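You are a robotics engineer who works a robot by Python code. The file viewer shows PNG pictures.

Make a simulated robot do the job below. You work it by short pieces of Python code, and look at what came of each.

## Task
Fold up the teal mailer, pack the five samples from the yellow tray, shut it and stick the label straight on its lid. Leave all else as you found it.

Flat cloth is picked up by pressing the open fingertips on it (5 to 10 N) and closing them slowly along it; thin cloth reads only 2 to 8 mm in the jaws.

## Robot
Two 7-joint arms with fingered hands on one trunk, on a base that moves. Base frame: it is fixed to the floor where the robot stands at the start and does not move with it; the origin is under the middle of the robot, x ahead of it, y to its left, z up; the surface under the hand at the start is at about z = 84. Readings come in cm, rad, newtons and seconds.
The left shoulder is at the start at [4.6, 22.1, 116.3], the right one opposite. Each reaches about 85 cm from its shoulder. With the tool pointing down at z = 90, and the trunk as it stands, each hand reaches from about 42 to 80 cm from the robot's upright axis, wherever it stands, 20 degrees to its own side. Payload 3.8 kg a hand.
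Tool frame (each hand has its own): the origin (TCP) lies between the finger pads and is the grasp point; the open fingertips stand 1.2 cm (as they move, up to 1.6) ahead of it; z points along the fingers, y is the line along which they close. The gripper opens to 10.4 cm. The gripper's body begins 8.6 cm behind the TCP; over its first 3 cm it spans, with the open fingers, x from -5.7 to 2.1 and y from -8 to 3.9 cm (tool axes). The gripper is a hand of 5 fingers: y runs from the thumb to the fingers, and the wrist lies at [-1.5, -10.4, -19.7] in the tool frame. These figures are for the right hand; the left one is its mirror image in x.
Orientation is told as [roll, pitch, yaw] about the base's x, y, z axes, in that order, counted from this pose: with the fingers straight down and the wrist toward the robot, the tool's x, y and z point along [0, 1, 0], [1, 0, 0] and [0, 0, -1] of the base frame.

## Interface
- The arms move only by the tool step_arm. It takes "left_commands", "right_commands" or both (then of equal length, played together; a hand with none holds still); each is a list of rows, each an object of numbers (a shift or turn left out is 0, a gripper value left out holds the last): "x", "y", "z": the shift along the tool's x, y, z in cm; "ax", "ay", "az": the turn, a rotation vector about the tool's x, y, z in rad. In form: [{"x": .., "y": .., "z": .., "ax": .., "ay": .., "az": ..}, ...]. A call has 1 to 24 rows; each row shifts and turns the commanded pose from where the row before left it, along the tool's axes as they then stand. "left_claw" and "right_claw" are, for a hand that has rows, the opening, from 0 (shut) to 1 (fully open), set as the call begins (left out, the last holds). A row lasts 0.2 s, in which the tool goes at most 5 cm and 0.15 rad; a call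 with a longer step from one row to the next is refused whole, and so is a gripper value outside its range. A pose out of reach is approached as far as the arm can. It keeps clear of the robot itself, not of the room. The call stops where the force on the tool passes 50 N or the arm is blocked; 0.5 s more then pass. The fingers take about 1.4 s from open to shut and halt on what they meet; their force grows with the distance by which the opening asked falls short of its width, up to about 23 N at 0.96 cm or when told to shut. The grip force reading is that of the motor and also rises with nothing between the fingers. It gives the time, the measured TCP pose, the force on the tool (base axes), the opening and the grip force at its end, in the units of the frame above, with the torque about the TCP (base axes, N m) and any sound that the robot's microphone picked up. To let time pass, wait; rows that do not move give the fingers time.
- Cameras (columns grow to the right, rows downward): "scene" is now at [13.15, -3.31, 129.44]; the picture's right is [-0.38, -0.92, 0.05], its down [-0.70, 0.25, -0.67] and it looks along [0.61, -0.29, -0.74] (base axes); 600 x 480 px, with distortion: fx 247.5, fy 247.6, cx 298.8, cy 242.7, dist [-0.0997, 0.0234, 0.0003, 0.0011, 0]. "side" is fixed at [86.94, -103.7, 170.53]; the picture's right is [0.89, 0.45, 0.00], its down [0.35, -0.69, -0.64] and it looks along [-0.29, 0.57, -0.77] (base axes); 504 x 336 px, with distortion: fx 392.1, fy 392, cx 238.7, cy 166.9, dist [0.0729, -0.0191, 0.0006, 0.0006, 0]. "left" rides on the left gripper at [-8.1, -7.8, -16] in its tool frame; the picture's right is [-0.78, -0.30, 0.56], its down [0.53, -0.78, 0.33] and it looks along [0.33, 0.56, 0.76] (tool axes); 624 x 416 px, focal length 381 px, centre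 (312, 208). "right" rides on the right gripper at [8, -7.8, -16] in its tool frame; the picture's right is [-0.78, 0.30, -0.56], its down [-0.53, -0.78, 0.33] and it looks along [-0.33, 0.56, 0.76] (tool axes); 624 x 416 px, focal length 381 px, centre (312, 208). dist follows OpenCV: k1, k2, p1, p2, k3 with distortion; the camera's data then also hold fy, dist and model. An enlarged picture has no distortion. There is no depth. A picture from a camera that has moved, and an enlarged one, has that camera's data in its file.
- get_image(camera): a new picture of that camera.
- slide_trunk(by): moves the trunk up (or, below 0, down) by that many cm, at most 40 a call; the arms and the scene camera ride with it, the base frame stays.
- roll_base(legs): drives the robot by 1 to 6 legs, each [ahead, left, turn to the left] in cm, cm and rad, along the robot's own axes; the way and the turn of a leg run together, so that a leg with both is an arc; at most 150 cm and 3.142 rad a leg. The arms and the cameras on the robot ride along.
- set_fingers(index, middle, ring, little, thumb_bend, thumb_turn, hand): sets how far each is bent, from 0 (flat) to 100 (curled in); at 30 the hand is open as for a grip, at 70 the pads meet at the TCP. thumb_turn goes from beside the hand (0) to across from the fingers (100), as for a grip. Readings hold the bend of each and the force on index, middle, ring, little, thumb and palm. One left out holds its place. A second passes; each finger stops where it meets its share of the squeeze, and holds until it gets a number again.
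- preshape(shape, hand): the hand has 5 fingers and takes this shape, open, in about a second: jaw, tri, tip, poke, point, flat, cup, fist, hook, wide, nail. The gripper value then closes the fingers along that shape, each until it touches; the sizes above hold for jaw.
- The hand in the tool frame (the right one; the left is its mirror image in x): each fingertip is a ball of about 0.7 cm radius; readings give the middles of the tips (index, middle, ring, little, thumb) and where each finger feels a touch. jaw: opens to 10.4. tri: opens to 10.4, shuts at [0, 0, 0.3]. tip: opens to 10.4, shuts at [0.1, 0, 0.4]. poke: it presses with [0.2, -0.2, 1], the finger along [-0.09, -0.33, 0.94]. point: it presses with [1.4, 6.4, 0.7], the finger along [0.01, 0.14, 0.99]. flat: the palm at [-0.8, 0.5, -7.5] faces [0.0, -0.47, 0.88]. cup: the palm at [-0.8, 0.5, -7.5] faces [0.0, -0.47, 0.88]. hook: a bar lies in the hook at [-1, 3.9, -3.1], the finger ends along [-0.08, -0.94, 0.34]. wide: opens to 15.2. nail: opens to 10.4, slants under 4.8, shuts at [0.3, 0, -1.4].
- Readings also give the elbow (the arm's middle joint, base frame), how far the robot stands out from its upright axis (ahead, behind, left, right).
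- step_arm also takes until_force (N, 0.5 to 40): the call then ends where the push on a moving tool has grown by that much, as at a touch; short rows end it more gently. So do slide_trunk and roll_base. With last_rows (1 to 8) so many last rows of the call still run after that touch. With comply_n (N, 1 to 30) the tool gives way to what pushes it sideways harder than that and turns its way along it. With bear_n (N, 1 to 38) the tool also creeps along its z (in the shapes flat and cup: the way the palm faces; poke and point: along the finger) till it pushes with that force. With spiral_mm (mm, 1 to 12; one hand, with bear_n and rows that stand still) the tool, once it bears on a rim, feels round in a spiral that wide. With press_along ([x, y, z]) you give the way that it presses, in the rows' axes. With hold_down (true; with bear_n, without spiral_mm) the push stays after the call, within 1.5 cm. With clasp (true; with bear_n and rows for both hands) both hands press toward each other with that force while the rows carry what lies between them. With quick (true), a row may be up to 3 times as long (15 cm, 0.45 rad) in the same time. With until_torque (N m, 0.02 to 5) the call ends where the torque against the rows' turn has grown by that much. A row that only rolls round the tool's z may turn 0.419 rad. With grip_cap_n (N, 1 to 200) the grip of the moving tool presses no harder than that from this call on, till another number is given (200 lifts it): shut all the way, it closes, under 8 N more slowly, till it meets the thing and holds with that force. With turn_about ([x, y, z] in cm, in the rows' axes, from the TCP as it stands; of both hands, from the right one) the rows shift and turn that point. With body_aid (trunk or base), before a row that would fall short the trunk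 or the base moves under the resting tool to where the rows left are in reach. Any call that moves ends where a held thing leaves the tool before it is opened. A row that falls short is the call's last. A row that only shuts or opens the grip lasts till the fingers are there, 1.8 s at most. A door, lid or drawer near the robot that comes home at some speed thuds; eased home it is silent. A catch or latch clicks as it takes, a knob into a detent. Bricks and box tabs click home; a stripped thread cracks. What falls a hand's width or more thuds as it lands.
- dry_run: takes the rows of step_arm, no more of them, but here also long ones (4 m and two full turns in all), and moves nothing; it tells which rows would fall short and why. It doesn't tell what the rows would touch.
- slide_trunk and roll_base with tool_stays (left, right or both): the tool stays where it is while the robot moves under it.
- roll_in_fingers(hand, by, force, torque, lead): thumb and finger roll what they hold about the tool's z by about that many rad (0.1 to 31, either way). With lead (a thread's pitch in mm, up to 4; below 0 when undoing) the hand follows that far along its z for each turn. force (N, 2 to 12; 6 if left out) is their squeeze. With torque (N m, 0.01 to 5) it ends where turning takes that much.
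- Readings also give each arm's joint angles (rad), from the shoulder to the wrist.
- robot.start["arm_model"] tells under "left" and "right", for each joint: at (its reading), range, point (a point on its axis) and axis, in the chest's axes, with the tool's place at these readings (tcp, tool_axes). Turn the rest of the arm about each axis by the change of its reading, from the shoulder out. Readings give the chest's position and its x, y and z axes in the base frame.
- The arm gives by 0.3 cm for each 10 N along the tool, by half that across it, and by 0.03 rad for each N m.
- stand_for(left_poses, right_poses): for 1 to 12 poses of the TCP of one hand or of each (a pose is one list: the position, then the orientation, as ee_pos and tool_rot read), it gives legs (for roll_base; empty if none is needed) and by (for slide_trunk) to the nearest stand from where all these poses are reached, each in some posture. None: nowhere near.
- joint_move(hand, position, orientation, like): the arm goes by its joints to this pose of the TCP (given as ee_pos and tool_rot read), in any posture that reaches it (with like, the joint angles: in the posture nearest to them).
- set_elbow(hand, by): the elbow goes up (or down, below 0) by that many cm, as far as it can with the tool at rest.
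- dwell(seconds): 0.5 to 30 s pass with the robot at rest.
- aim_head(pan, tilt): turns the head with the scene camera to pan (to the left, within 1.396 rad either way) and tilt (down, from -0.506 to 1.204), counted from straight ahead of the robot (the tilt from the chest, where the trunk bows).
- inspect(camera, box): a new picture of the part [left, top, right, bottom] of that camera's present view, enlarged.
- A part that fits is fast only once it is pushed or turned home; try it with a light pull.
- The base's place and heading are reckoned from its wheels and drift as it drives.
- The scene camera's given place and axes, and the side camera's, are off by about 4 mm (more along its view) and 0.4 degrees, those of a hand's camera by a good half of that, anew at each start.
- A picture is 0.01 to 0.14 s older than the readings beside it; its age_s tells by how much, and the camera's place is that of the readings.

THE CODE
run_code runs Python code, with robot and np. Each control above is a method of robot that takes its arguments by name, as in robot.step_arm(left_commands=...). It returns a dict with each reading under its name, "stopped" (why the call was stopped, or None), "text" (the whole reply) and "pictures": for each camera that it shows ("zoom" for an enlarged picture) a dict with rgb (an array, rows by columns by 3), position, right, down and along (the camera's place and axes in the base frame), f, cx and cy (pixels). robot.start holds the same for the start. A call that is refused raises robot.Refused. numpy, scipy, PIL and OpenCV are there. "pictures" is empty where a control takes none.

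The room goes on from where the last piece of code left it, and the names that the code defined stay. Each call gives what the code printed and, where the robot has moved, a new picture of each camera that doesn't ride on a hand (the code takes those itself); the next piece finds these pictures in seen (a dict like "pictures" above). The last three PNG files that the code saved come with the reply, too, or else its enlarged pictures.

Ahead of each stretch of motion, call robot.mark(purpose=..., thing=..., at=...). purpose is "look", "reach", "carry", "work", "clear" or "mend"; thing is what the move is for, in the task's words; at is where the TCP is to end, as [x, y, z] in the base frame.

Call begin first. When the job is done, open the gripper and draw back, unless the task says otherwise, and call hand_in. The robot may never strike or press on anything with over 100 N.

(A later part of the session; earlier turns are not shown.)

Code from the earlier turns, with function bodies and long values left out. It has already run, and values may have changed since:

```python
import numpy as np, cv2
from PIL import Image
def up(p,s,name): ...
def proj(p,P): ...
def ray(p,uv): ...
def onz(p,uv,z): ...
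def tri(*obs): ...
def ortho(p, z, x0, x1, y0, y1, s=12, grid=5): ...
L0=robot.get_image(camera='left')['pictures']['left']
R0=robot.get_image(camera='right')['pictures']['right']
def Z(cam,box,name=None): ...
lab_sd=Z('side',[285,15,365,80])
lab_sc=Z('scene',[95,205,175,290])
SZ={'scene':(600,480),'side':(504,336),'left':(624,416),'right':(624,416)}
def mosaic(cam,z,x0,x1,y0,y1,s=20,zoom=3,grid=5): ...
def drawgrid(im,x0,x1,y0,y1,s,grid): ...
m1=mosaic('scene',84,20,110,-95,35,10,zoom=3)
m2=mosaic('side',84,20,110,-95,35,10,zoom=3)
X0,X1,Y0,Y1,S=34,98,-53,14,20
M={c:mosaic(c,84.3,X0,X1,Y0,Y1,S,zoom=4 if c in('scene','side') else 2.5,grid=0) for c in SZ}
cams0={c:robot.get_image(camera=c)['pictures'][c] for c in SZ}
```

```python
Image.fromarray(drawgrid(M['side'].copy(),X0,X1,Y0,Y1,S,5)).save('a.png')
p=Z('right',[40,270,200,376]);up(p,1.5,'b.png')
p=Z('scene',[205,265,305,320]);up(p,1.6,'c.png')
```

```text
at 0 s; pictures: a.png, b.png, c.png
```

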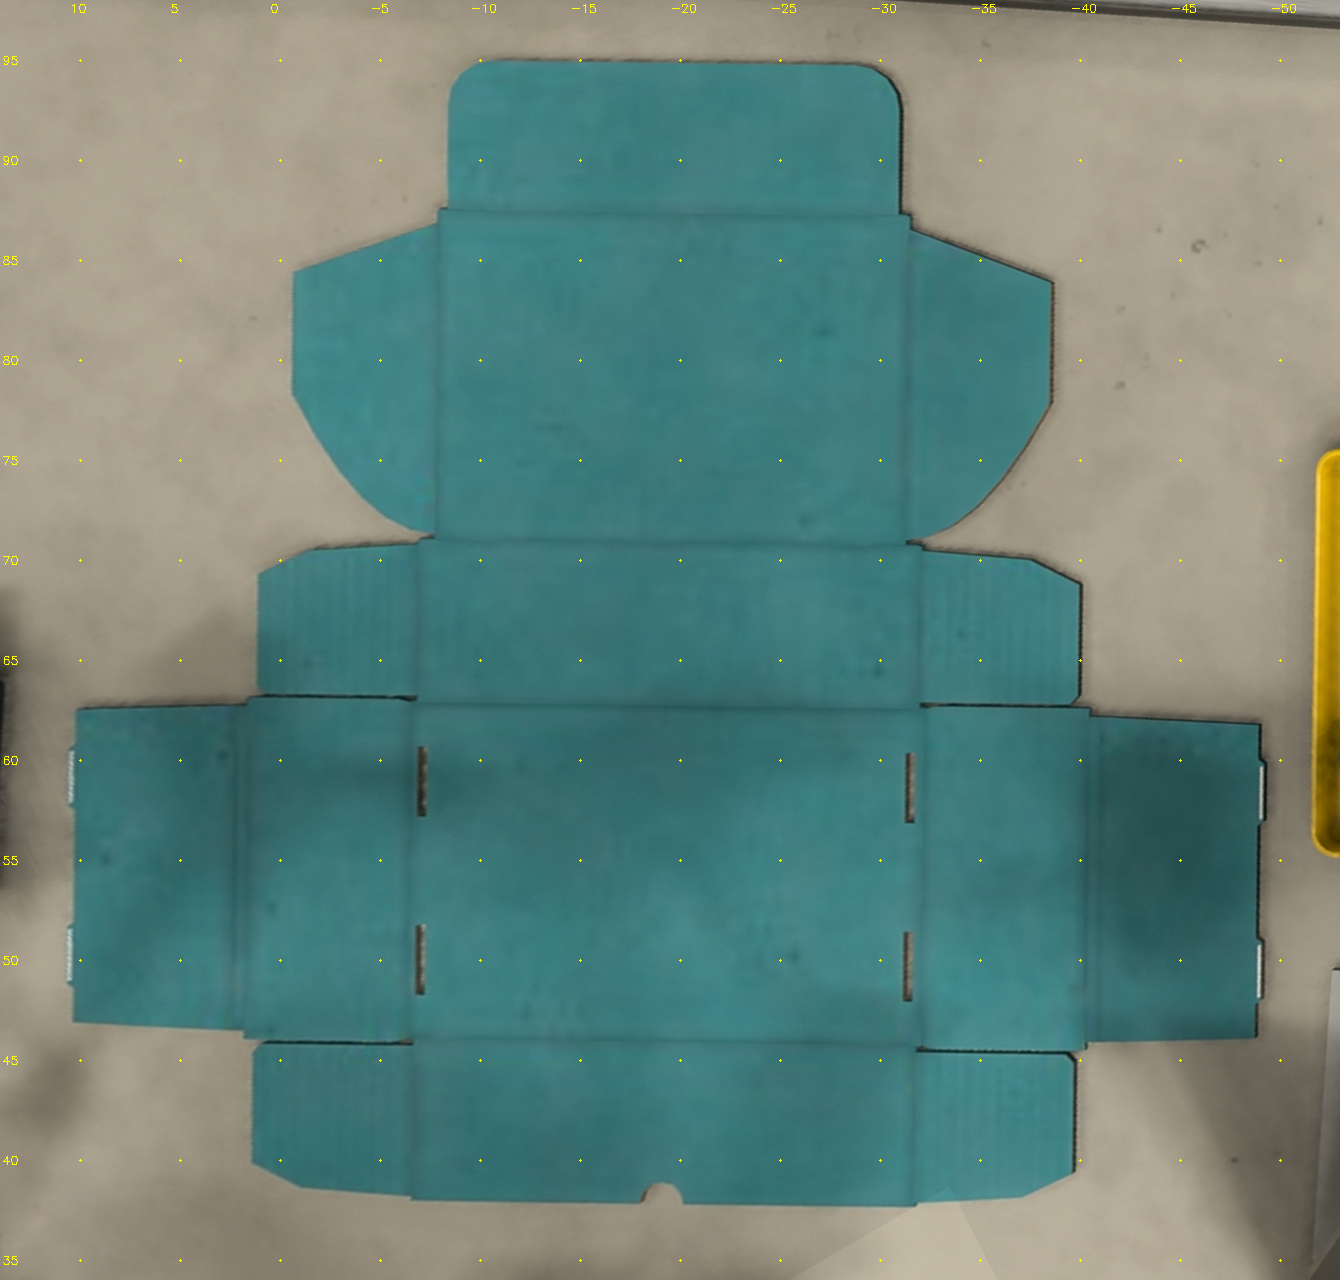

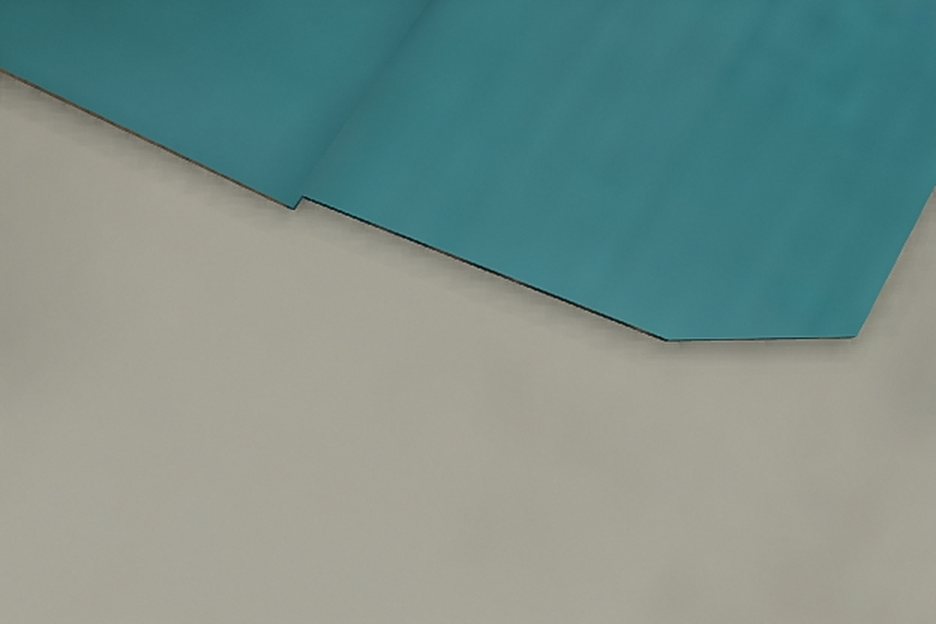

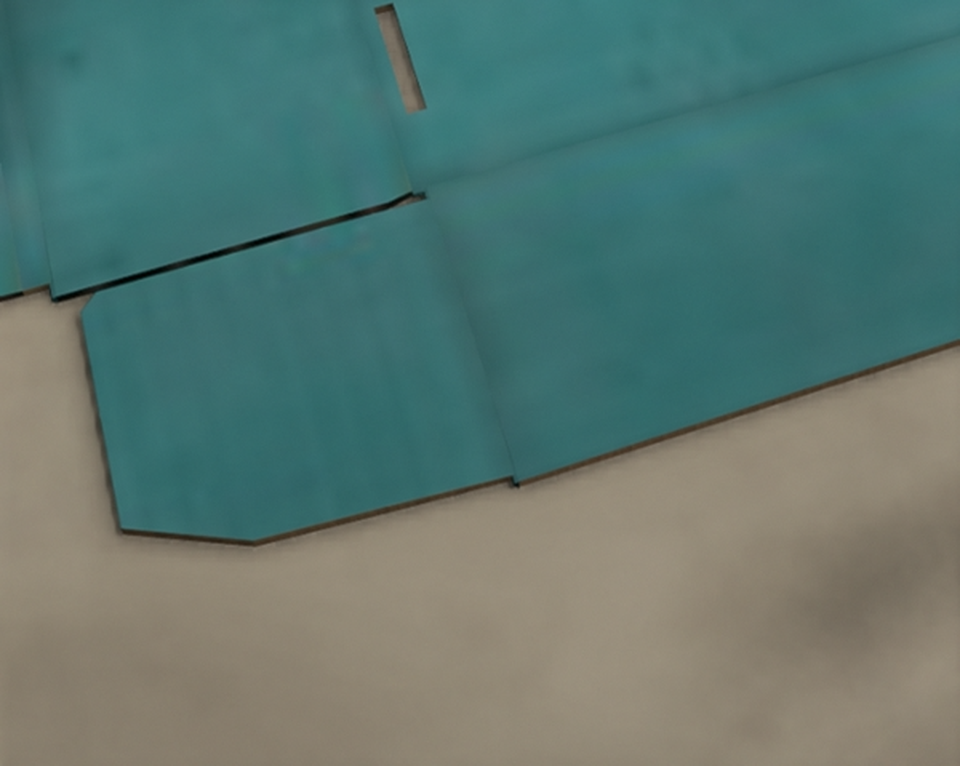

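```python
from scipy.optimize import least_squares
from scipy.spatial.transform import Rotation as Rot
obs={
'sLb1':dict(left=(419,748),scene=(436,748),side=(423,747)),
'sLb0':dict(left=(419,816),scene=(435,817),side=(422,816)),
'sLf1':dict(left=(416,927),scene=(433,928),side=(421,925)),
'sLf0':dict(left=(415,996),scene=(432,996),side=(420,994)),
'sRb1':dict(right=(904,755),scene=(927,753),side=(911,753)),
'sRb0':dict(right=(903,825),scene=(926,823),side=(910,823)),
'sRf1':dict(right=(902,936),scene=(923,934),side=(909,932)),
'sRf0':dict(right=(901,1005),scene=(922,1003),side=(908,1001)),
'LinB':dict(left=(72,709),scene=(90,711),side=(77,710)),
'LinF':dict(scene=(85,1025),side=(73,1021)),
'LoutB':dict(left=(243,698),scene=(259,699),side=(247,698)),
'LoutF':dict(left=(237,1040),scene=(254,1042),side=(244,1038)),
'LflapA':dict(left=(291,269),scene=(310,270),side=(294,272)),
'LflapB':dict(left=(290,394),scene=(308,392),side=(292,394)),
'LbearA':dict(left=(255,573),scene=(272,574),side=(258,575)),
'LbearB':dict(left=(305,550),scene=(321,550),side=(311,550)),
'LfearA':dict(scene=(263,1166),side=(252,1162)),
'LfearB':dict(scene=(311,1190),side=(302,1187)),
'LfwC':dict(scene=(419,1204),side=(411,1199)),
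'RoutB':dict(right=(1083,709),scene=(1105,708),side=(1089,708)),
'RoutF':dict(right=(1079,1055),scene=(1098,1052),side=(1086,1050)),
'RinF':dict(right=(1251,1043),scene=(1271,1041),side=(1255,1037)),
'RinB':dict(scene=(1278,724),side=(1259,725)),
'RflapA':dict(right=(1045,278),scene=(1072,276),side=(1051,283)),
'RflapB':dict(right=(1043,402),scene=(1070,398),side=(1050,404)),
'RbearB':dict(right=(1025,559),scene=(1050,557),side=(1030,560)),
'RbearA':dict(right=(1074,584),scene=(1098,581),side=(1080,585)),
'RfearA':dict(right=(1067,1180),scene=(1085,1177),side=(1074,1172)),
'RfearB':dict(right=(1016,1204),scene=(1035,1201),side=(1022,1197)),
'RfwC':dict(right=(908,1213),scene=(924,1210),side=(916,1206)),
'RlidC':dict(right=(902,211),scene=(929,210),side=(909,216)),
'LlidC':dict(scene=(453,207),side=(439,209)),
't1':dict(right=(1189,249),scene=(1214,246),side=(1198,246)),
't2':dict(right=(1225,1169),scene=(1240,1170),side=(1234,1160)),
't3':dict(right=(1109,389),scene=(1133,388),side=(1120,385)),
't4':dict(left=(245,324),scene=(263,325),side=(253,319)),
}
names=list(obs); cn=['scene','side','left','right']
def w(c,r): return np.array([X1-r/S,Y1-c/S,84.3])
UV={n:{c:proj(cams0[c],w(*obs[n][c])) for c in obs[n]} for n in names}
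def corr(p,d):
    q=dict(p); Rm=np.array([p['right'],p['down'],p['along']]).T
    q['position']=p['position']+Rm@d[:3]
    R2=Rm@Rot.from_rotvec(d[3:]).as_matrix()
    q['right'],q['down'],q['along']=R2.T
    return q
sig={'scene':[.3,.3,.5,.005,.005,.005],'side':[.3,.3,.5,.005,.005,.005],'left':[.15,.15,.25,.003,.003,.003],'right':[.15,.15,.25,.003,.003,.003]}
def res(v):
    D=v[:24].reshape(4,6); P=v[24:].reshape(-1,3); r=[]
    C={c:corr(cams0[c],D[i]) for i,c in enumerate(cn)}
    for i,c in enumerate(cn): r+=list(D[i]/sig[c])
    for n,p in zip(names,P):
        for c in UV[n]:
            dist=np.linalg.norm(p-C[c]['position'])
            r+=list((proj(C[c],p)-UV[n][c])/C[c]['f']*dist/0.04)
    zs=P[:8,2]; r+=list((zs-zs.mean())/0.02)
    zs=P[-4:,2]; r+=list((zs-zs.mean())/0.02)
    return np.array(r)
v0=np.r_[np.zeros(24),np.array([w(*obs[n]['side']) for n in names]).ravel()]
so=least_squares(res,v0)
D0=dict(zip(cn,so.x[:24].reshape(4,6))); PT=dict(zip(names,so.x[24:].reshape(-1,3)))
np.set_printoptions(precision=3,suppress=True,linewidth=150)
print(so.cost,len(so.fun)); print(D0)
for n in names: print(n,PT[n].round(2))
```

```text
23.201788287936033 240
{'scene': array([-0.325, -0.158, -0.311, -0.006, -0.006, -0.   ]), 'side': array([-0.05 , -0.156, -0.042,  0.001, -0.001,  0.001]), 'left': array([ 0.041,  0.044, -0.125, -0.002,  0.001, -0.001]), 'right': array([ 0.032,  0.018,  0.291, -0.002,  0.001,  0.001])}
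sLb1 [60.42 -6.99 84.41]
sLb0 [56.99 -6.97 84.42]
sLf1 [51.49 -6.86 84.41]
sLf0 [48.05 -6.82 84.41]
sRb1 [ 60.11 -31.42  84.41]
sRb0 [ 56.62 -31.38  84.42]
sRf1 [ 51.14 -31.3   84.41]
sRf0 [ 47.71 -31.25  84.41]
LinB [62.29 10.32 84.42]
LinF [46.68 10.57 84.37]
LoutB [62.88  1.83 84.4 ]
LoutF [45.83  2.07 84.35]
LflapA [84.2  -0.59 84.41]
LflapB [78.08 -0.52 84.41]
LbearA [69.05  1.21 84.44]
LbearB [70.3  -1.26 84.35]
LfearA [39.62  1.6  84.39]
LfearB [38.38 -0.84 84.38]
LfwC [37.74 -6.25 84.32]
RoutB [ 62.37 -40.29  84.37]
RoutF [ 45.25 -40.08  84.36]
RinF [ 45.84 -48.61  84.37]
RinB [ 61.51 -48.82  84.39]
RflapA [ 83.65 -38.45  84.42]
RflapB [ 77.59 -38.37  84.4 ]
RbearB [ 69.77 -37.43  84.43]
RbearA [ 68.55 -39.86  84.41]
RfearA [ 39.07 -39.47  84.33]
RfearB [ 37.86 -36.93  84.4 ]
RfwC [ 37.43 -31.55  84.32]
RlidC [ 86.99 -31.37  84.4 ]
LlidC [87.35 -7.74 84.33]
t1 [ 85.48 -45.67  84.16]
t2 [ 39.59 -47.39  84.15]
t3 [ 78.5  -41.71  84.15]
t4 [81.83  1.76 84.15]
at 0 s; pictures: none, as the robot has not moved
```

```python
p1=Z('side',[130,30,230,115]);up(p1,2,'a.png')
p2=Z('side',[240,0,324,56]);up(p2,2,'b.png')
p3=Z('scene',[385,80,535,215]);up(p3,1.7,'c.png')
```

```text
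at 0 s; pictures: a.png, b.png, c.png
```

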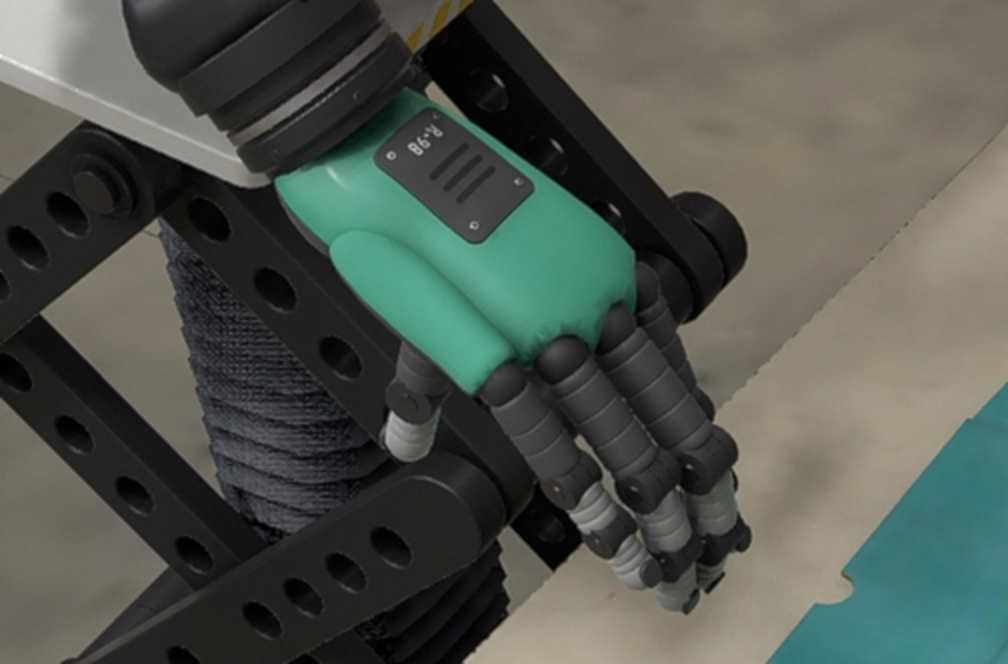

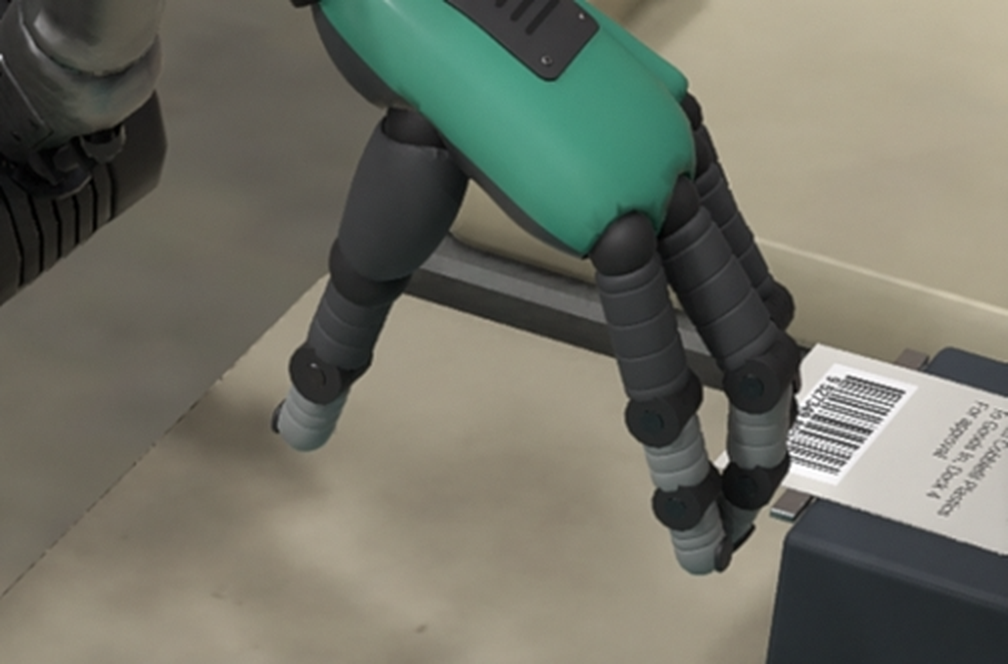

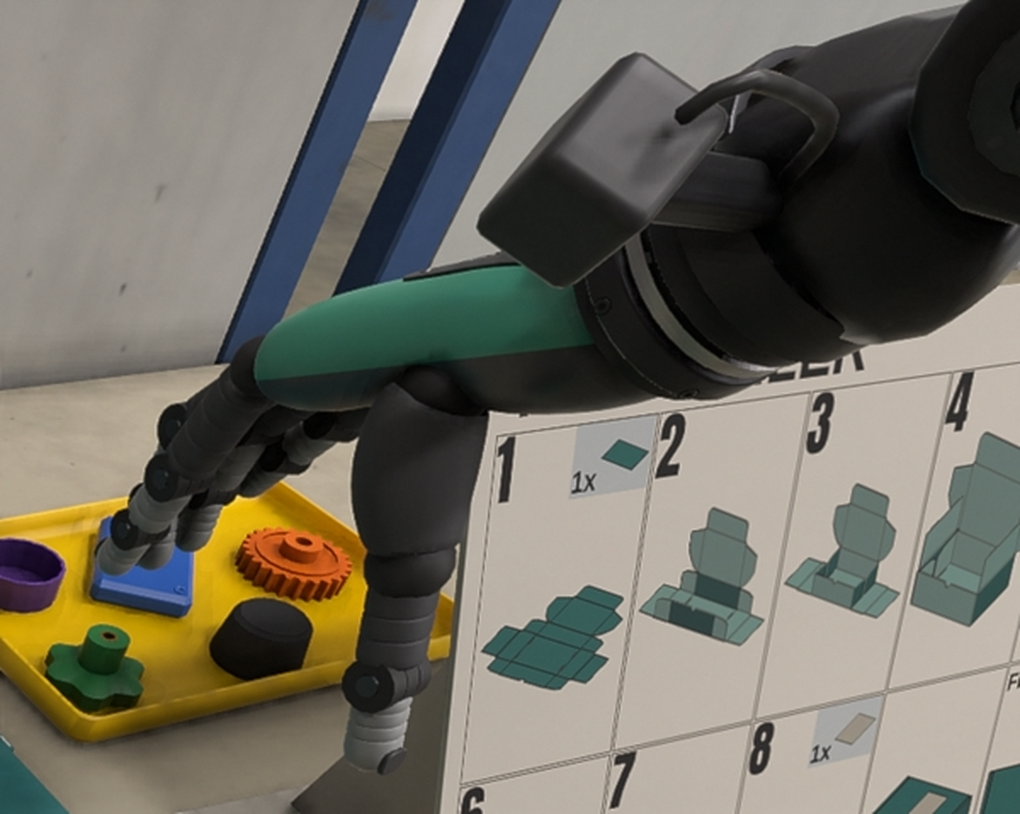

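```python
p1=Z('left',[225,140,329,215]);p2=Z('right',[305,140,409,215])
p3=Z('left',[300,340,404,415]);p4=Z('right',[220,340,324,415])
h=min(p['rgb'].shape[0] for p in(p1,p2,p3,p4));w_=min(p['rgb'].shape[1] for p in(p1,p2,p3,p4))
Image.fromarray(np.vstack([np.hstack([p1['rgb'][:h,:w_],p2['rgb'][:h,:w_]]),np.hstack([p3['rgb'][:h,:w_],p4['rgb'][:h,:w_]])])).save('a.png')
print(robot.start['left_fingertips'],robot.start['right_fingertips'])
print([m for m in dir(robot) if not m.startswith('_')])
```

```text
[[-0.62, 5.78, 0.31], [1.05, 5.88, 0.42], [2.84, 6.02, 0.06], [4.32, 5.69, -1.9], [0.02, -5.91, 0.17]] [[0.57, 5.83, 0.29], [-1.17, 5.86, 0.38], [-2.83, 5.85, 0.07], [-4.36, 5.61, -1.97], [-0.04, -6.01, 0.22]]
['Refused', 'start']
at 0 s; pictures: a.png
```

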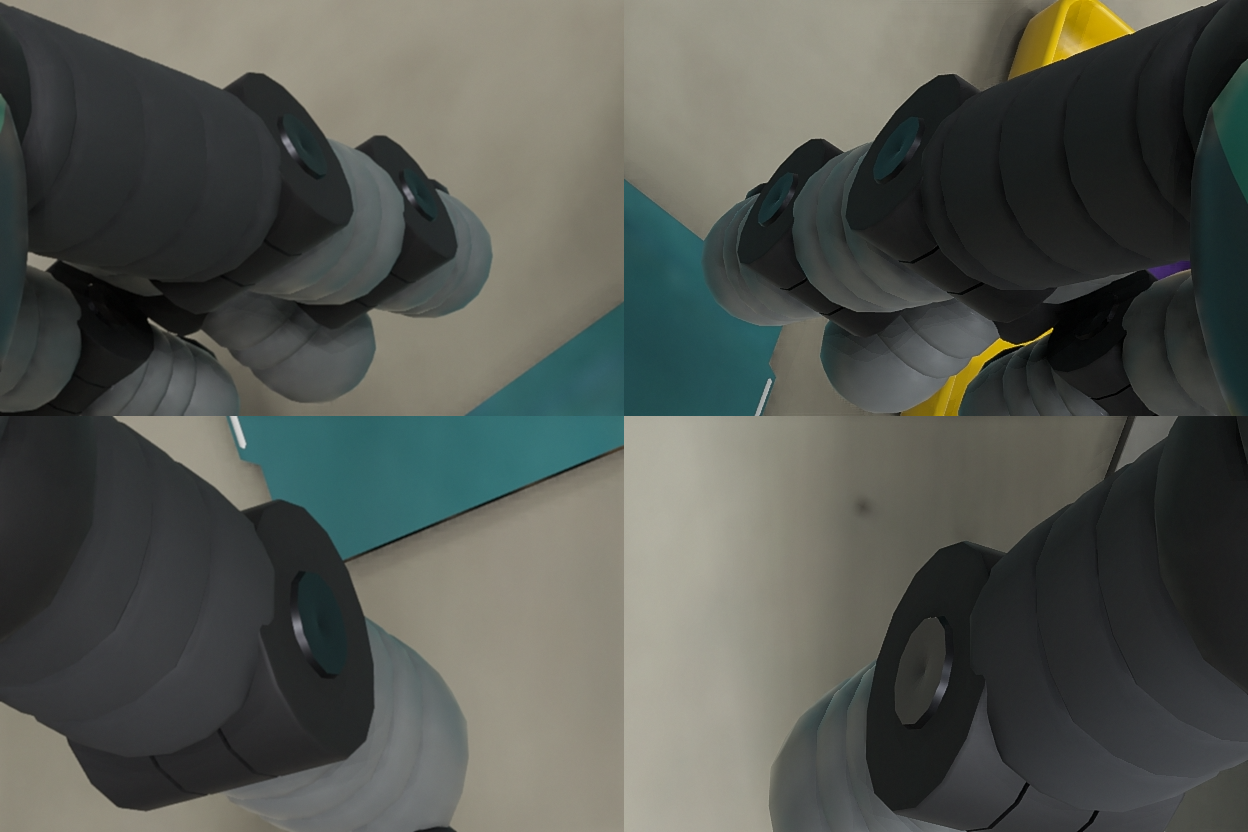

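```python
R0m=np.array([[0,1,0],[1,0,0],[0,0,-1]],float).T
def rpy2R(rpy): return Rot.from_euler('xyz',rpy).as_matrix()@R0m
def R2rpy(R): return Rot.from_matrix(R@R0m.T).as_euler('xyz')
st=robot.start
ps=corr(Z('side',[240,0,324,56]),D0['side'])
pl=np.array(st['left_ee_pos']);Rl=rpy2R(st['left_tool_rot'])
def onplane(p,uv,n,P0):
    d=ray(p,uv); return p['position']+d*((P0-p['position'])@n)/(d@n)
for nm,uv,xx in [('MCP',(624,243),-1.2),('PIP',(650,420),-1.75),('DIP',(675,507),-1.5),('tip',(698,550),-0.62),('nailtip',(720,570),-0.9),('nailroot',(728,540),-0.9),('thb',(410,125),-1),('thMCP',(368,268),-0.5),('thIP',(315,374),-1.0),('thtip',(305,425),0),('thnail',(275,432),-0.2)]:
    P=onplane(ps,np.array(uv)/2,Rl[:,0],pl+Rl[:,0]*xx); print(nm,(Rl.T@(P-pl)).round(2))
lc=corr(Z('left',[225,140,329,215]),D0['left'])
print('PIP',[Rl.T@(tri((lc,(304,147)),(ps,(325,210)))[0]-pl)],tri((lc,(304,147)),(ps,(325,210)))[1])
print('DIP',[Rl.T@(tri((lc,(419,194)),(ps,(337.5,253.5)))[0]-pl)],tri((lc,(419,194)),(ps,(337.5,253.5)))[1])
lc2=corr(Z('left',[300,340,404,415]),D0['left'])
print('thIP',[Rl.T@(tri((lc2,(320,624-h)),(ps,(157.5,187)))[0]-pl)],tri((lc2,(320,624-h)),(ps,(157.5,187)))[1])
p=Z('side',[280,28,322,56]);up(p,1.6,'a.png')
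p=Z('scene',[160,215,210,265]);up(p,1.3,'b.png')
```

```text
MCP [-1.2   3.2  -8.14]
PIP [-1.75  4.62 -3.84]
DIP [-1.5  5.5 -1.4]
tip [-0.62  6.    0.26]
nailtip [-0.9   6.76  0.48]
nailroot [-0.9   6.87 -0.46]
thb [-1.   -2.89 -9.71]
thMCP [-0.5  -3.98 -5.21]
thIP [-1.   -5.1  -2.09]
thtip [-0.   -5.72  0.17]
thnail [-0.2  -6.51  0.5 ]
PIP [array([-1.613,  4.539, -3.689])] [0.05571667067004524, 0.05571667067004952]
DIP [array([-1.41 ,  5.441, -1.285])] [0.04719953620277724, 0.04719953620278732]
thIP [array([-0.984, -5.184, -2.016])] [0.07947196328173084, 0.07947196328173486]
at 0 s; pictures: a.png, b.png
```

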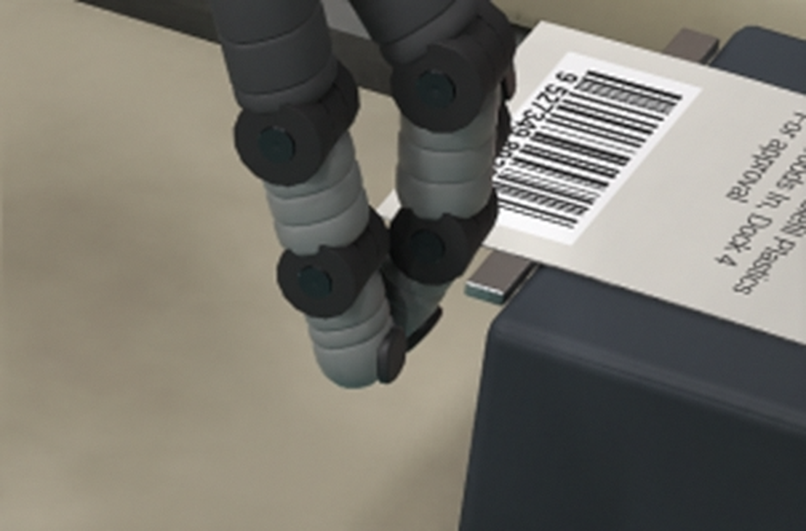

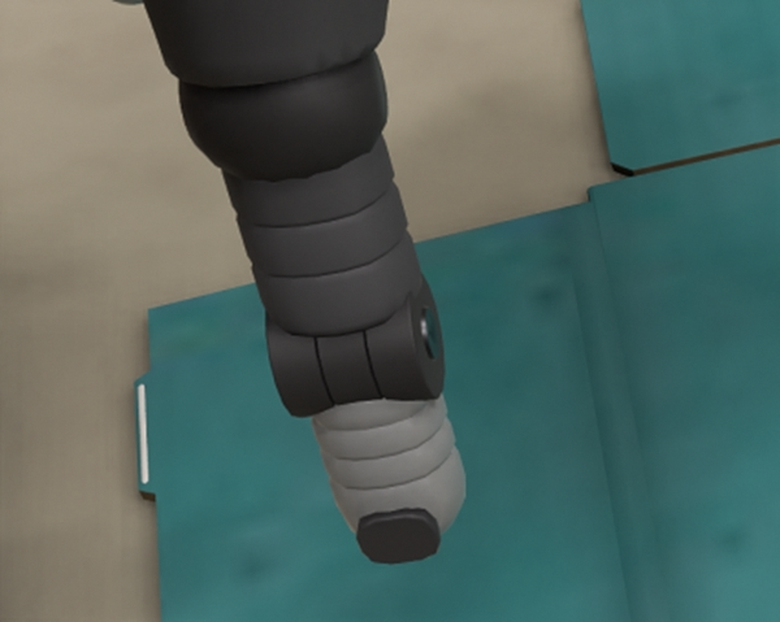

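```python
p=Z('scene',[60,260,600,480]);up(p,2,'a.png')
p=Z('side',[0,0,250,336]);up(p,2,'b.png')
p=Z('side',[140,185,310,336]);up(p,2,'c.png'); tray_sd=corr(p,D0['side']); print(p['rgb'].shape)
```

```text
(332, 504, 3)
at 0 s; pictures: a.png, b.png, c.png
```

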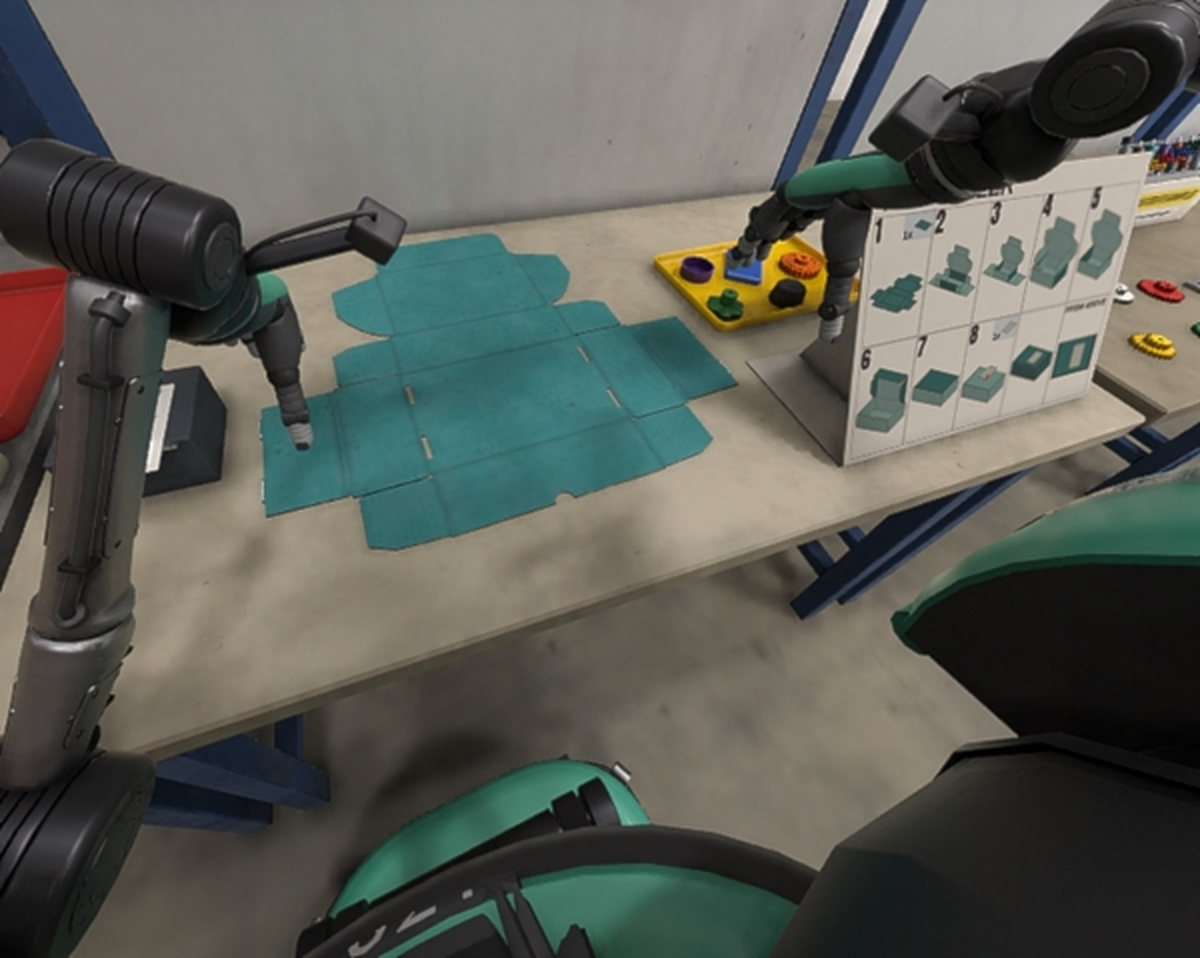

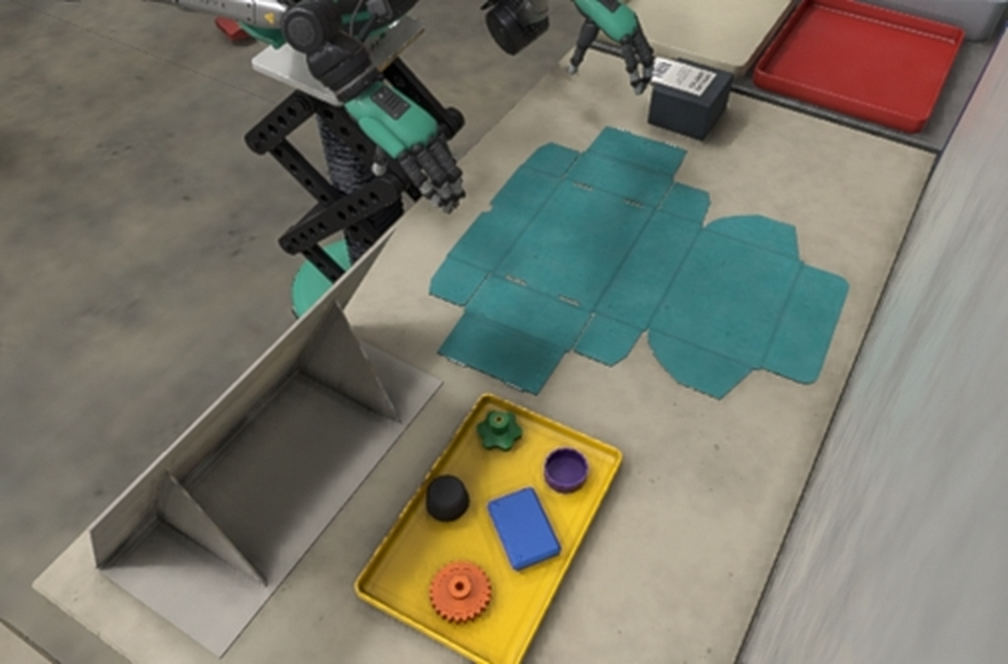

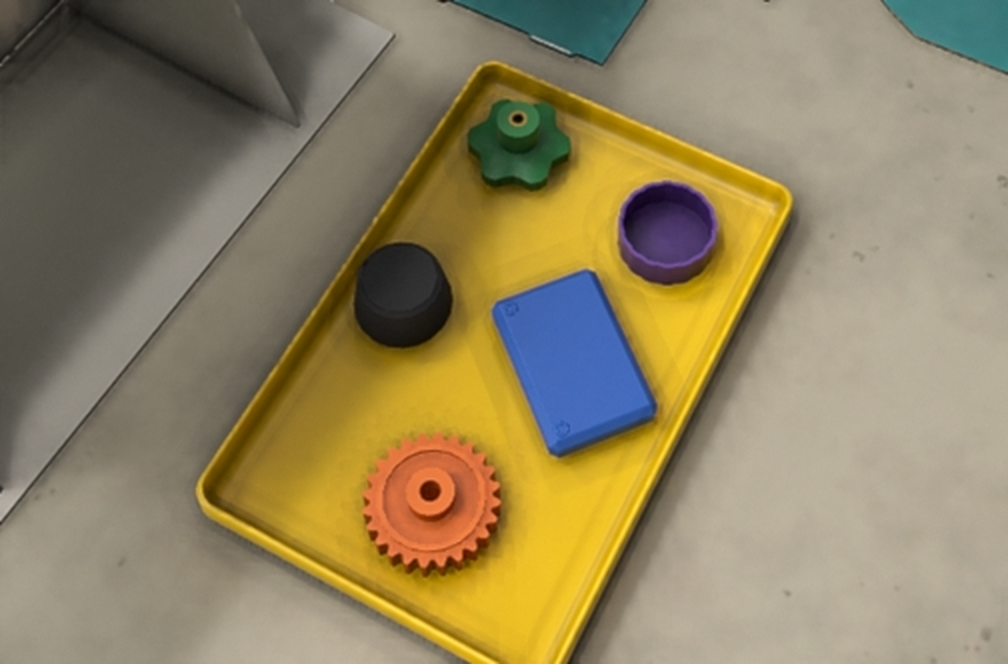

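```python
pa=corr(Z('scene',[60,260,600,480]),D0['scene']); pb=corr(Z('side',[0,0,250,336]),D0['side'])
print('card top right',tri((pa,(575,76.5)),(pb,(45,265))))
print('card foot left',onz(pa,(422,232),84.2),'foot right',onz(pa,(543,197),84.2))
print('card top left',[onz(pb,(204,107.5),z) for z in (108,110,112)])
print('legs',onz(pa,(401,309),0),onz(pa,(164,402),0),onz(pa,(135,415),0))
print('base front',[onz(pa,(280,380),z) for z in (20,30)],[onz(pa,(210,408),z) for z in (20,30)])
ls=corr(lab_sd,D0['side']); lc=corr(lab_sc,D0['scene'])
print('label far right corner',tri((ls,np.array((498,306))/1.8),(lc,np.array((391,196))/1.5)))
print('disp top far right',tri((ls,np.array((541,358))/1.8),(lc,np.array((492,127))/1.5)))
print('disp top near right',tri((ls,np.array((275,278))/1.8),(lc,np.array((447,413))/1.5)))
zl=tri((ls,np.array((498,306))/1.8),(lc,np.array((391,196))/1.5))[0][2]
for n,uv in dict(fl=(573,206),nl=(299,128)).items(): print(n,onz(ls,np.array(uv)/1.8,zl))
print('nr',onz(lc,np.array((327,536))/1.5,zl), tri((ls,np.array((222,222))/1.8),(lc,np.array((327,536))/1.5)))
AM=robot.start['arm_model']
def fk_chest(hand,q):
    m=AM[hand]; T=np.eye(4); pts=[]; axs=[]
    for i in range(7):
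        a=np.array(m['axis'][i]); a/=np.linalg.norm(a); p=np.array(m['point'][i])
        pts.append(T[:3,:3]@p+T[:3,3]); axs.append(T[:3,:3]@a)
        Rm=Rot.from_rotvec(a*(q[i]-m['at'][i])).as_matrix(); Ti=np.eye(4);Ti[:3,:3]=Rm;Ti[:3,3]=p-Rm@p; T=T@Ti
    return T[:3,:3]@np.array(m['tcp'])+T[:3,3], T[:3,:3]@np.array(m['tool_axes']).T, np.array(pts), np.array(axs)
Rc=np.array(st['chest axes']).T; pc=np.array(st['chest position'])
for h_ in('left','right'):
    p,Rr,pts,_=fk_chest(h_,st[h_+'_joint angles']); print(pc+Rc@p,(pc+pts@Rc.T).round(1), Rc@Rr)
```

```text
card top right (array([ 42.159, -94.154, 110.42 ]), [0.08472121708976273, 0.08472121708978386])
card foot left [ 30.327 -51.97   84.2  ] foot right [ 27.342 -94.096  84.2  ]
card top left [array([ 43.567, -47.441, 108.   ]), array([ 44.949, -49.234, 110.   ]), array([ 46.33 , -51.028, 112.   ])]
legs [ 27.267 -92.024   0.   ] [34.302 27.533  0.   ] [34.427 38.542  0.   ]
base front [array([ 21.645, -17.039,  20.   ]), array([ 20.875, -15.756,  30.   ])] [array([23.486,  8.602, 20.   ]), array([22.548,  7.548, 30.   ])]
label far right corner (array([61.275, 16.4  , 91.688]), [0.009961264247963904, 0.009961264247955659])
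disp top far right (array([63.677, 14.195, 91.456]), [0.058956890290089985, 0.05895689029011204])
disp top near right (array([53.032, 14.866, 91.382]), [0.010628122463109131, 0.01062812246311428])
fl [61.728 24.127 91.688]
nl [50.335 24.576 91.688]
nr [49.72  17.065 91.688] (array([49.927, 17.195, 91.522]), [0.04371099375082775, 0.043710993750827286])
[48.213  3.409 98.659] [[  4.6  15.3 116.2]
 [  4.6  22.2 116.2]
 [  9.5  22.2 109. ]
 [ 23.2  20.8  93.6]
 [ 29.5  15.3 100.5]
 [ 37.8   4.9 118.4]
 [ 41.1   4.9 114. ]] [[-0.001  1.    -0.001]
 [ 1.     0.001  0.001]
 [ 0.001 -0.001 -1.   ]]
[ 39.172 -38.703 105.012] [[  4.6 -15.2 116.2]
 [  4.6 -22.1 116.2]
 [  1.4 -29.3 119.9]
 [ -3.1 -47.3 129.1]
 [  7.7 -46.7 128.5]
 [ 28.7 -40.2 124.7]
 [ 32.  -40.2 120.3]] [[-0.     1.     0.   ]
 [ 1.     0.     0.001]
 [ 0.001  0.    -1.   ]]
at 0 s; pictures: 108_zoom.png, 109_zoom.png
```

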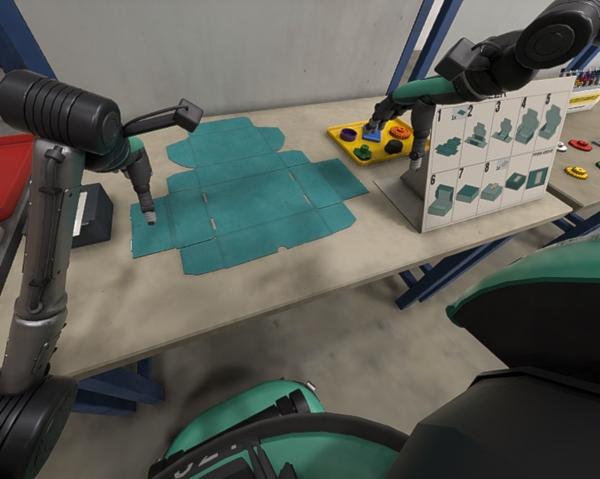

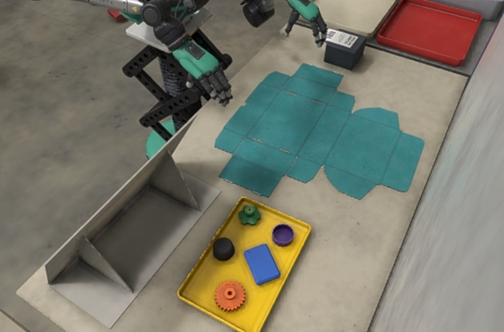

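```python
def Rx(a): return Rot.from_rotvec([a,0,0]).as_matrix()
def Ry(a): return Rot.from_rotvec([0,a,0]).as_matrix()
def Rz(a): return Rot.from_rotvec([0,0,a]).as_matrix()
rad=np.radians
def ori(yaw=0,pitch=0,roll=0):
    # degrees. pitch>0: fingers tilt ahead (wrist sinks); roll about the hand's ahead axis; yaw to the left
    return Rz(rad(yaw))@Rx(rad(roll))@Ry(-rad(pitch))@R0m
def ik(hand,p,R,pc,Rc,q0,wq=0.02):
    pt=Rc.T@(np.array(p)-pc); Rt=Rc.T@R; rg=np.array(AM[hand]['range'])
    def f(q):
        a,b,_,_=fk_chest(hand,q)
        return np.r_[a-pt,20*Rot.from_matrix(b@Rt.T).as_rotvec(),wq*(q-q0)]
    s=least_squares(f,np.clip(q0,rg[:,0]+1e-3,rg[:,1]-1e-3),bounds=(rg[:,0],rg[:,1]),max_nfev=60)
    pts=pc+fk_chest(hand,s.x)[2]@Rc.T
    return s.x,np.linalg.norm(s.fun[:6]),pts[3],pts[5]
qnom=np.array([0.5,0.6,-0.6,1.6,0.5,-0.8,0.0])
for dz in (5,12,18):
  pc2=pc+np.array([0,-18,dz]); print('trunk',dz)
  for nm,h_,p,R in [('hold','left',(53,-12,85.4),ori(-20,0)),('front nail','right',(37,-26,85),ori(0,35)),('front up','right',(48,-26,92),ori(0,10)),
                  ('back scoop','right',(74,-36,85),ori(0,-15)),('back scoop','right',(74,-36,85),ori(0,0)),('side scoop','right',(54,-48,85),ori(-90,-25)),('side scoop L','left',(54,10,85),ori(90,-25)),('label','left',(51,20.5,92),ori(0,70))]:
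    q,e,el,wr=ik(h_,p,R,pc2,Rc,qnom); print(' ',nm,round(e,2),q.round(2),el.round(0),wr.round(0))
```

```text
trunk 5
  hold 0.0 [ 0.64  0.44 -0.74  1.78  0.4  -1.26  0.45] [20. 15. 98.] [ 44.  -7. 105.]
  front nail 0.0 [-0.22  0.58 -0.81  2.28 -1.05 -1.01  1.3 ] [ -2. -54.  96.] [ 17. -27.  95.]
  front up 0.0 [ 0.4   0.39 -0.64  2.17 -0.05 -1.52  0.74] [ 14. -50.  95.] [ 34. -28. 110.]
  back scoop 2.73 [ 1.37 -0.   -0.39  0.19  0.33 -0.94  0.1 ] [ 33. -39. 114.] [ 65. -38. 107.]
  back scoop 0.0 [ 1.17  0.11 -0.54  0.55  0.38 -0.89  0.22] [ 31. -42. 109.] [ 64. -38. 105.]
  side scoop 0.0 [ 0.67  0.44 -0.27  1.45  0.32 -1.91  1.7 ] [ 21. -52. 100.] [ 52. -47. 107.]
  side scoop L 0.0 [ 0.67  0.39 -0.28  1.46  0.28 -1.93  1.72] [21. 15. 99.] [ 53.   9. 107.]
  label 0.0 [-0.21  0.23  0.35  1.76 -0.36  0.46  0.71] [-2. 12. 94.] [29. 22. 89.]
trunk 12
  hold 0.0 [ 0.51  0.36 -0.7   1.64  0.3  -1.1   0.37] [ 17.  13. 103.] [ 44.  -7. 105.]
  front nail 0.0 [-0.18  0.56 -0.85  2.04 -1.19 -0.95  1.53] [ -1. -54. 103.] [ 17. -27.  95.]
  front up 0.0 [ 0.26  0.36 -0.63  2.05 -0.16 -1.31  0.74] [ 11. -49. 101.] [ 34. -28. 110.]
  back scoop 4.23 [ 1.25 -0.02 -0.23  0.19  0.16 -0.79  0.09] [ 32. -39. 118.] [ 63. -38. 107.]
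  back scoop 1.03 [ 1.21 -0.01 -0.26  0.19  0.16 -0.6   0.12] [ 32. -39. 117.] [ 62. -38. 105.]
  side scoop 0.0 [ 0.59  0.33 -0.19  1.31  0.17 -1.75  1.63] [ 20. -49. 105.] [ 52. -47. 107.]
  side scoop L 0.0 [ 0.6   0.3  -0.22  1.33  0.16 -1.76  1.67] [ 20.  12. 105.] [ 53.   9. 107.]
  label 0.0 [-0.2   0.55 -0.01  1.5   0.52  0.69  0.05] [ -0.  19. 104.] [29. 22. 89.]
trunk 18
  hold 0.0 [ 0.49  0.32 -0.74  1.47  0.26 -0.93  0.37] [ 17.  12. 109.] [ 44.  -7. 105.]
  front nail 0.0 [-0.06  0.55 -0.99  1.82 -1.26 -0.98  1.75] [  1. -53. 108.] [ 17. -27.  95.]
  front up 0.0 [ 0.17  0.32 -0.61  1.92 -0.24 -1.13  0.76] [  8. -48. 106.] [ 34. -28. 110.]
  back scoop 6.04 [ 1.17  0.02 -0.63  0.19  0.49 -0.64  0.17] [ 31. -39. 122.] [ 61. -38. 108.]
  back scoop 3.19 [ 1.11 -0.01 -0.31  0.19  0.15 -0.45  0.16] [ 30. -39. 121.] [ 60. -38. 105.]
  side scoop 0.0 [ 0.59  0.3  -0.23  1.14  0.16 -1.57  1.64] [ 20. -48. 110.] [ 52. -47. 107.]
  side scoop L 0.0 [ 0.59  0.27 -0.24  1.16  0.13 -1.59  1.67] [ 20.  11. 110.] [ 53.   9. 107.]
  label 0.0 [-0.06  0.55 -0.18  1.21  0.53  0.88  0.06] [  3.  19. 109.] [29. 22. 89.]
at 0 s; pictures: none, as the robot has not moved
```

```python
p=Z('side',[110,0,250,110]);up(p,1.8,'a.png'); pz=corr(p,D0['side'])
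for uvA,uvB in [((330,100),(420,25)),((385,190),(458,118))]:
    for z in range(55,105,5):
        print(z,onz(pb,np.array(uvA)/2,z).round(1),onz(pb,np.array(uvB)/2,z).round(1))
    print()
```

```text
55 [-33.7  27.9  55. ] [-32.4  69.4  55. ]
60 [-28.5  22.3  60. ] [-27.2  62.   60. ]
65 [-23.3  16.6  65. ] [-22.1  54.5  65. ]
70 [-18.   10.9  70. ] [-16.9  47.   70. ]
75 [-12.8   5.2  75. ] [-11.8  39.5  75. ]
80 [-7.6 -0.5 80. ] [-6.6 32.  80. ]
85 [-2.4 -6.2 85. ] [-1.5 24.5 85. ]
90 [  2.8 -11.9  90. ] [ 3.7 17.1 90. ]
95 [  8.  -17.6  95. ] [ 8.9  9.6 95. ]
100 [ 13.2 -23.2 100. ] [ 14.    2.1 100. ]

55 [-2.1  4.9 55. ] [-0.9 35.9 55. ]
60 [ 1.7  0.2 60. ] [ 2.9 29.8 60. ]
65 [ 5.6 -4.5 65. ] [ 6.7 23.8 65. ]
70 [ 9.4 -9.2 70. ] [10.5 17.8 70. ]
75 [ 13.3 -13.9  75. ] [14.3 11.7 75. ]
80 [ 17.1 -18.6  80. ] [18.1  5.7 80. ]
85 [ 21.  -23.3  85. ] [21.9 -0.3 85. ]
90 [ 24.8 -28.   90. ] [25.7 -6.3 90. ]
95 [ 28.7 -32.7  95. ] [ 29.5 -12.4  95. ]
100 [ 32.5 -37.4 100. ] [ 33.3 -18.4 100. ]
at 0 s; pictures: a.png
```

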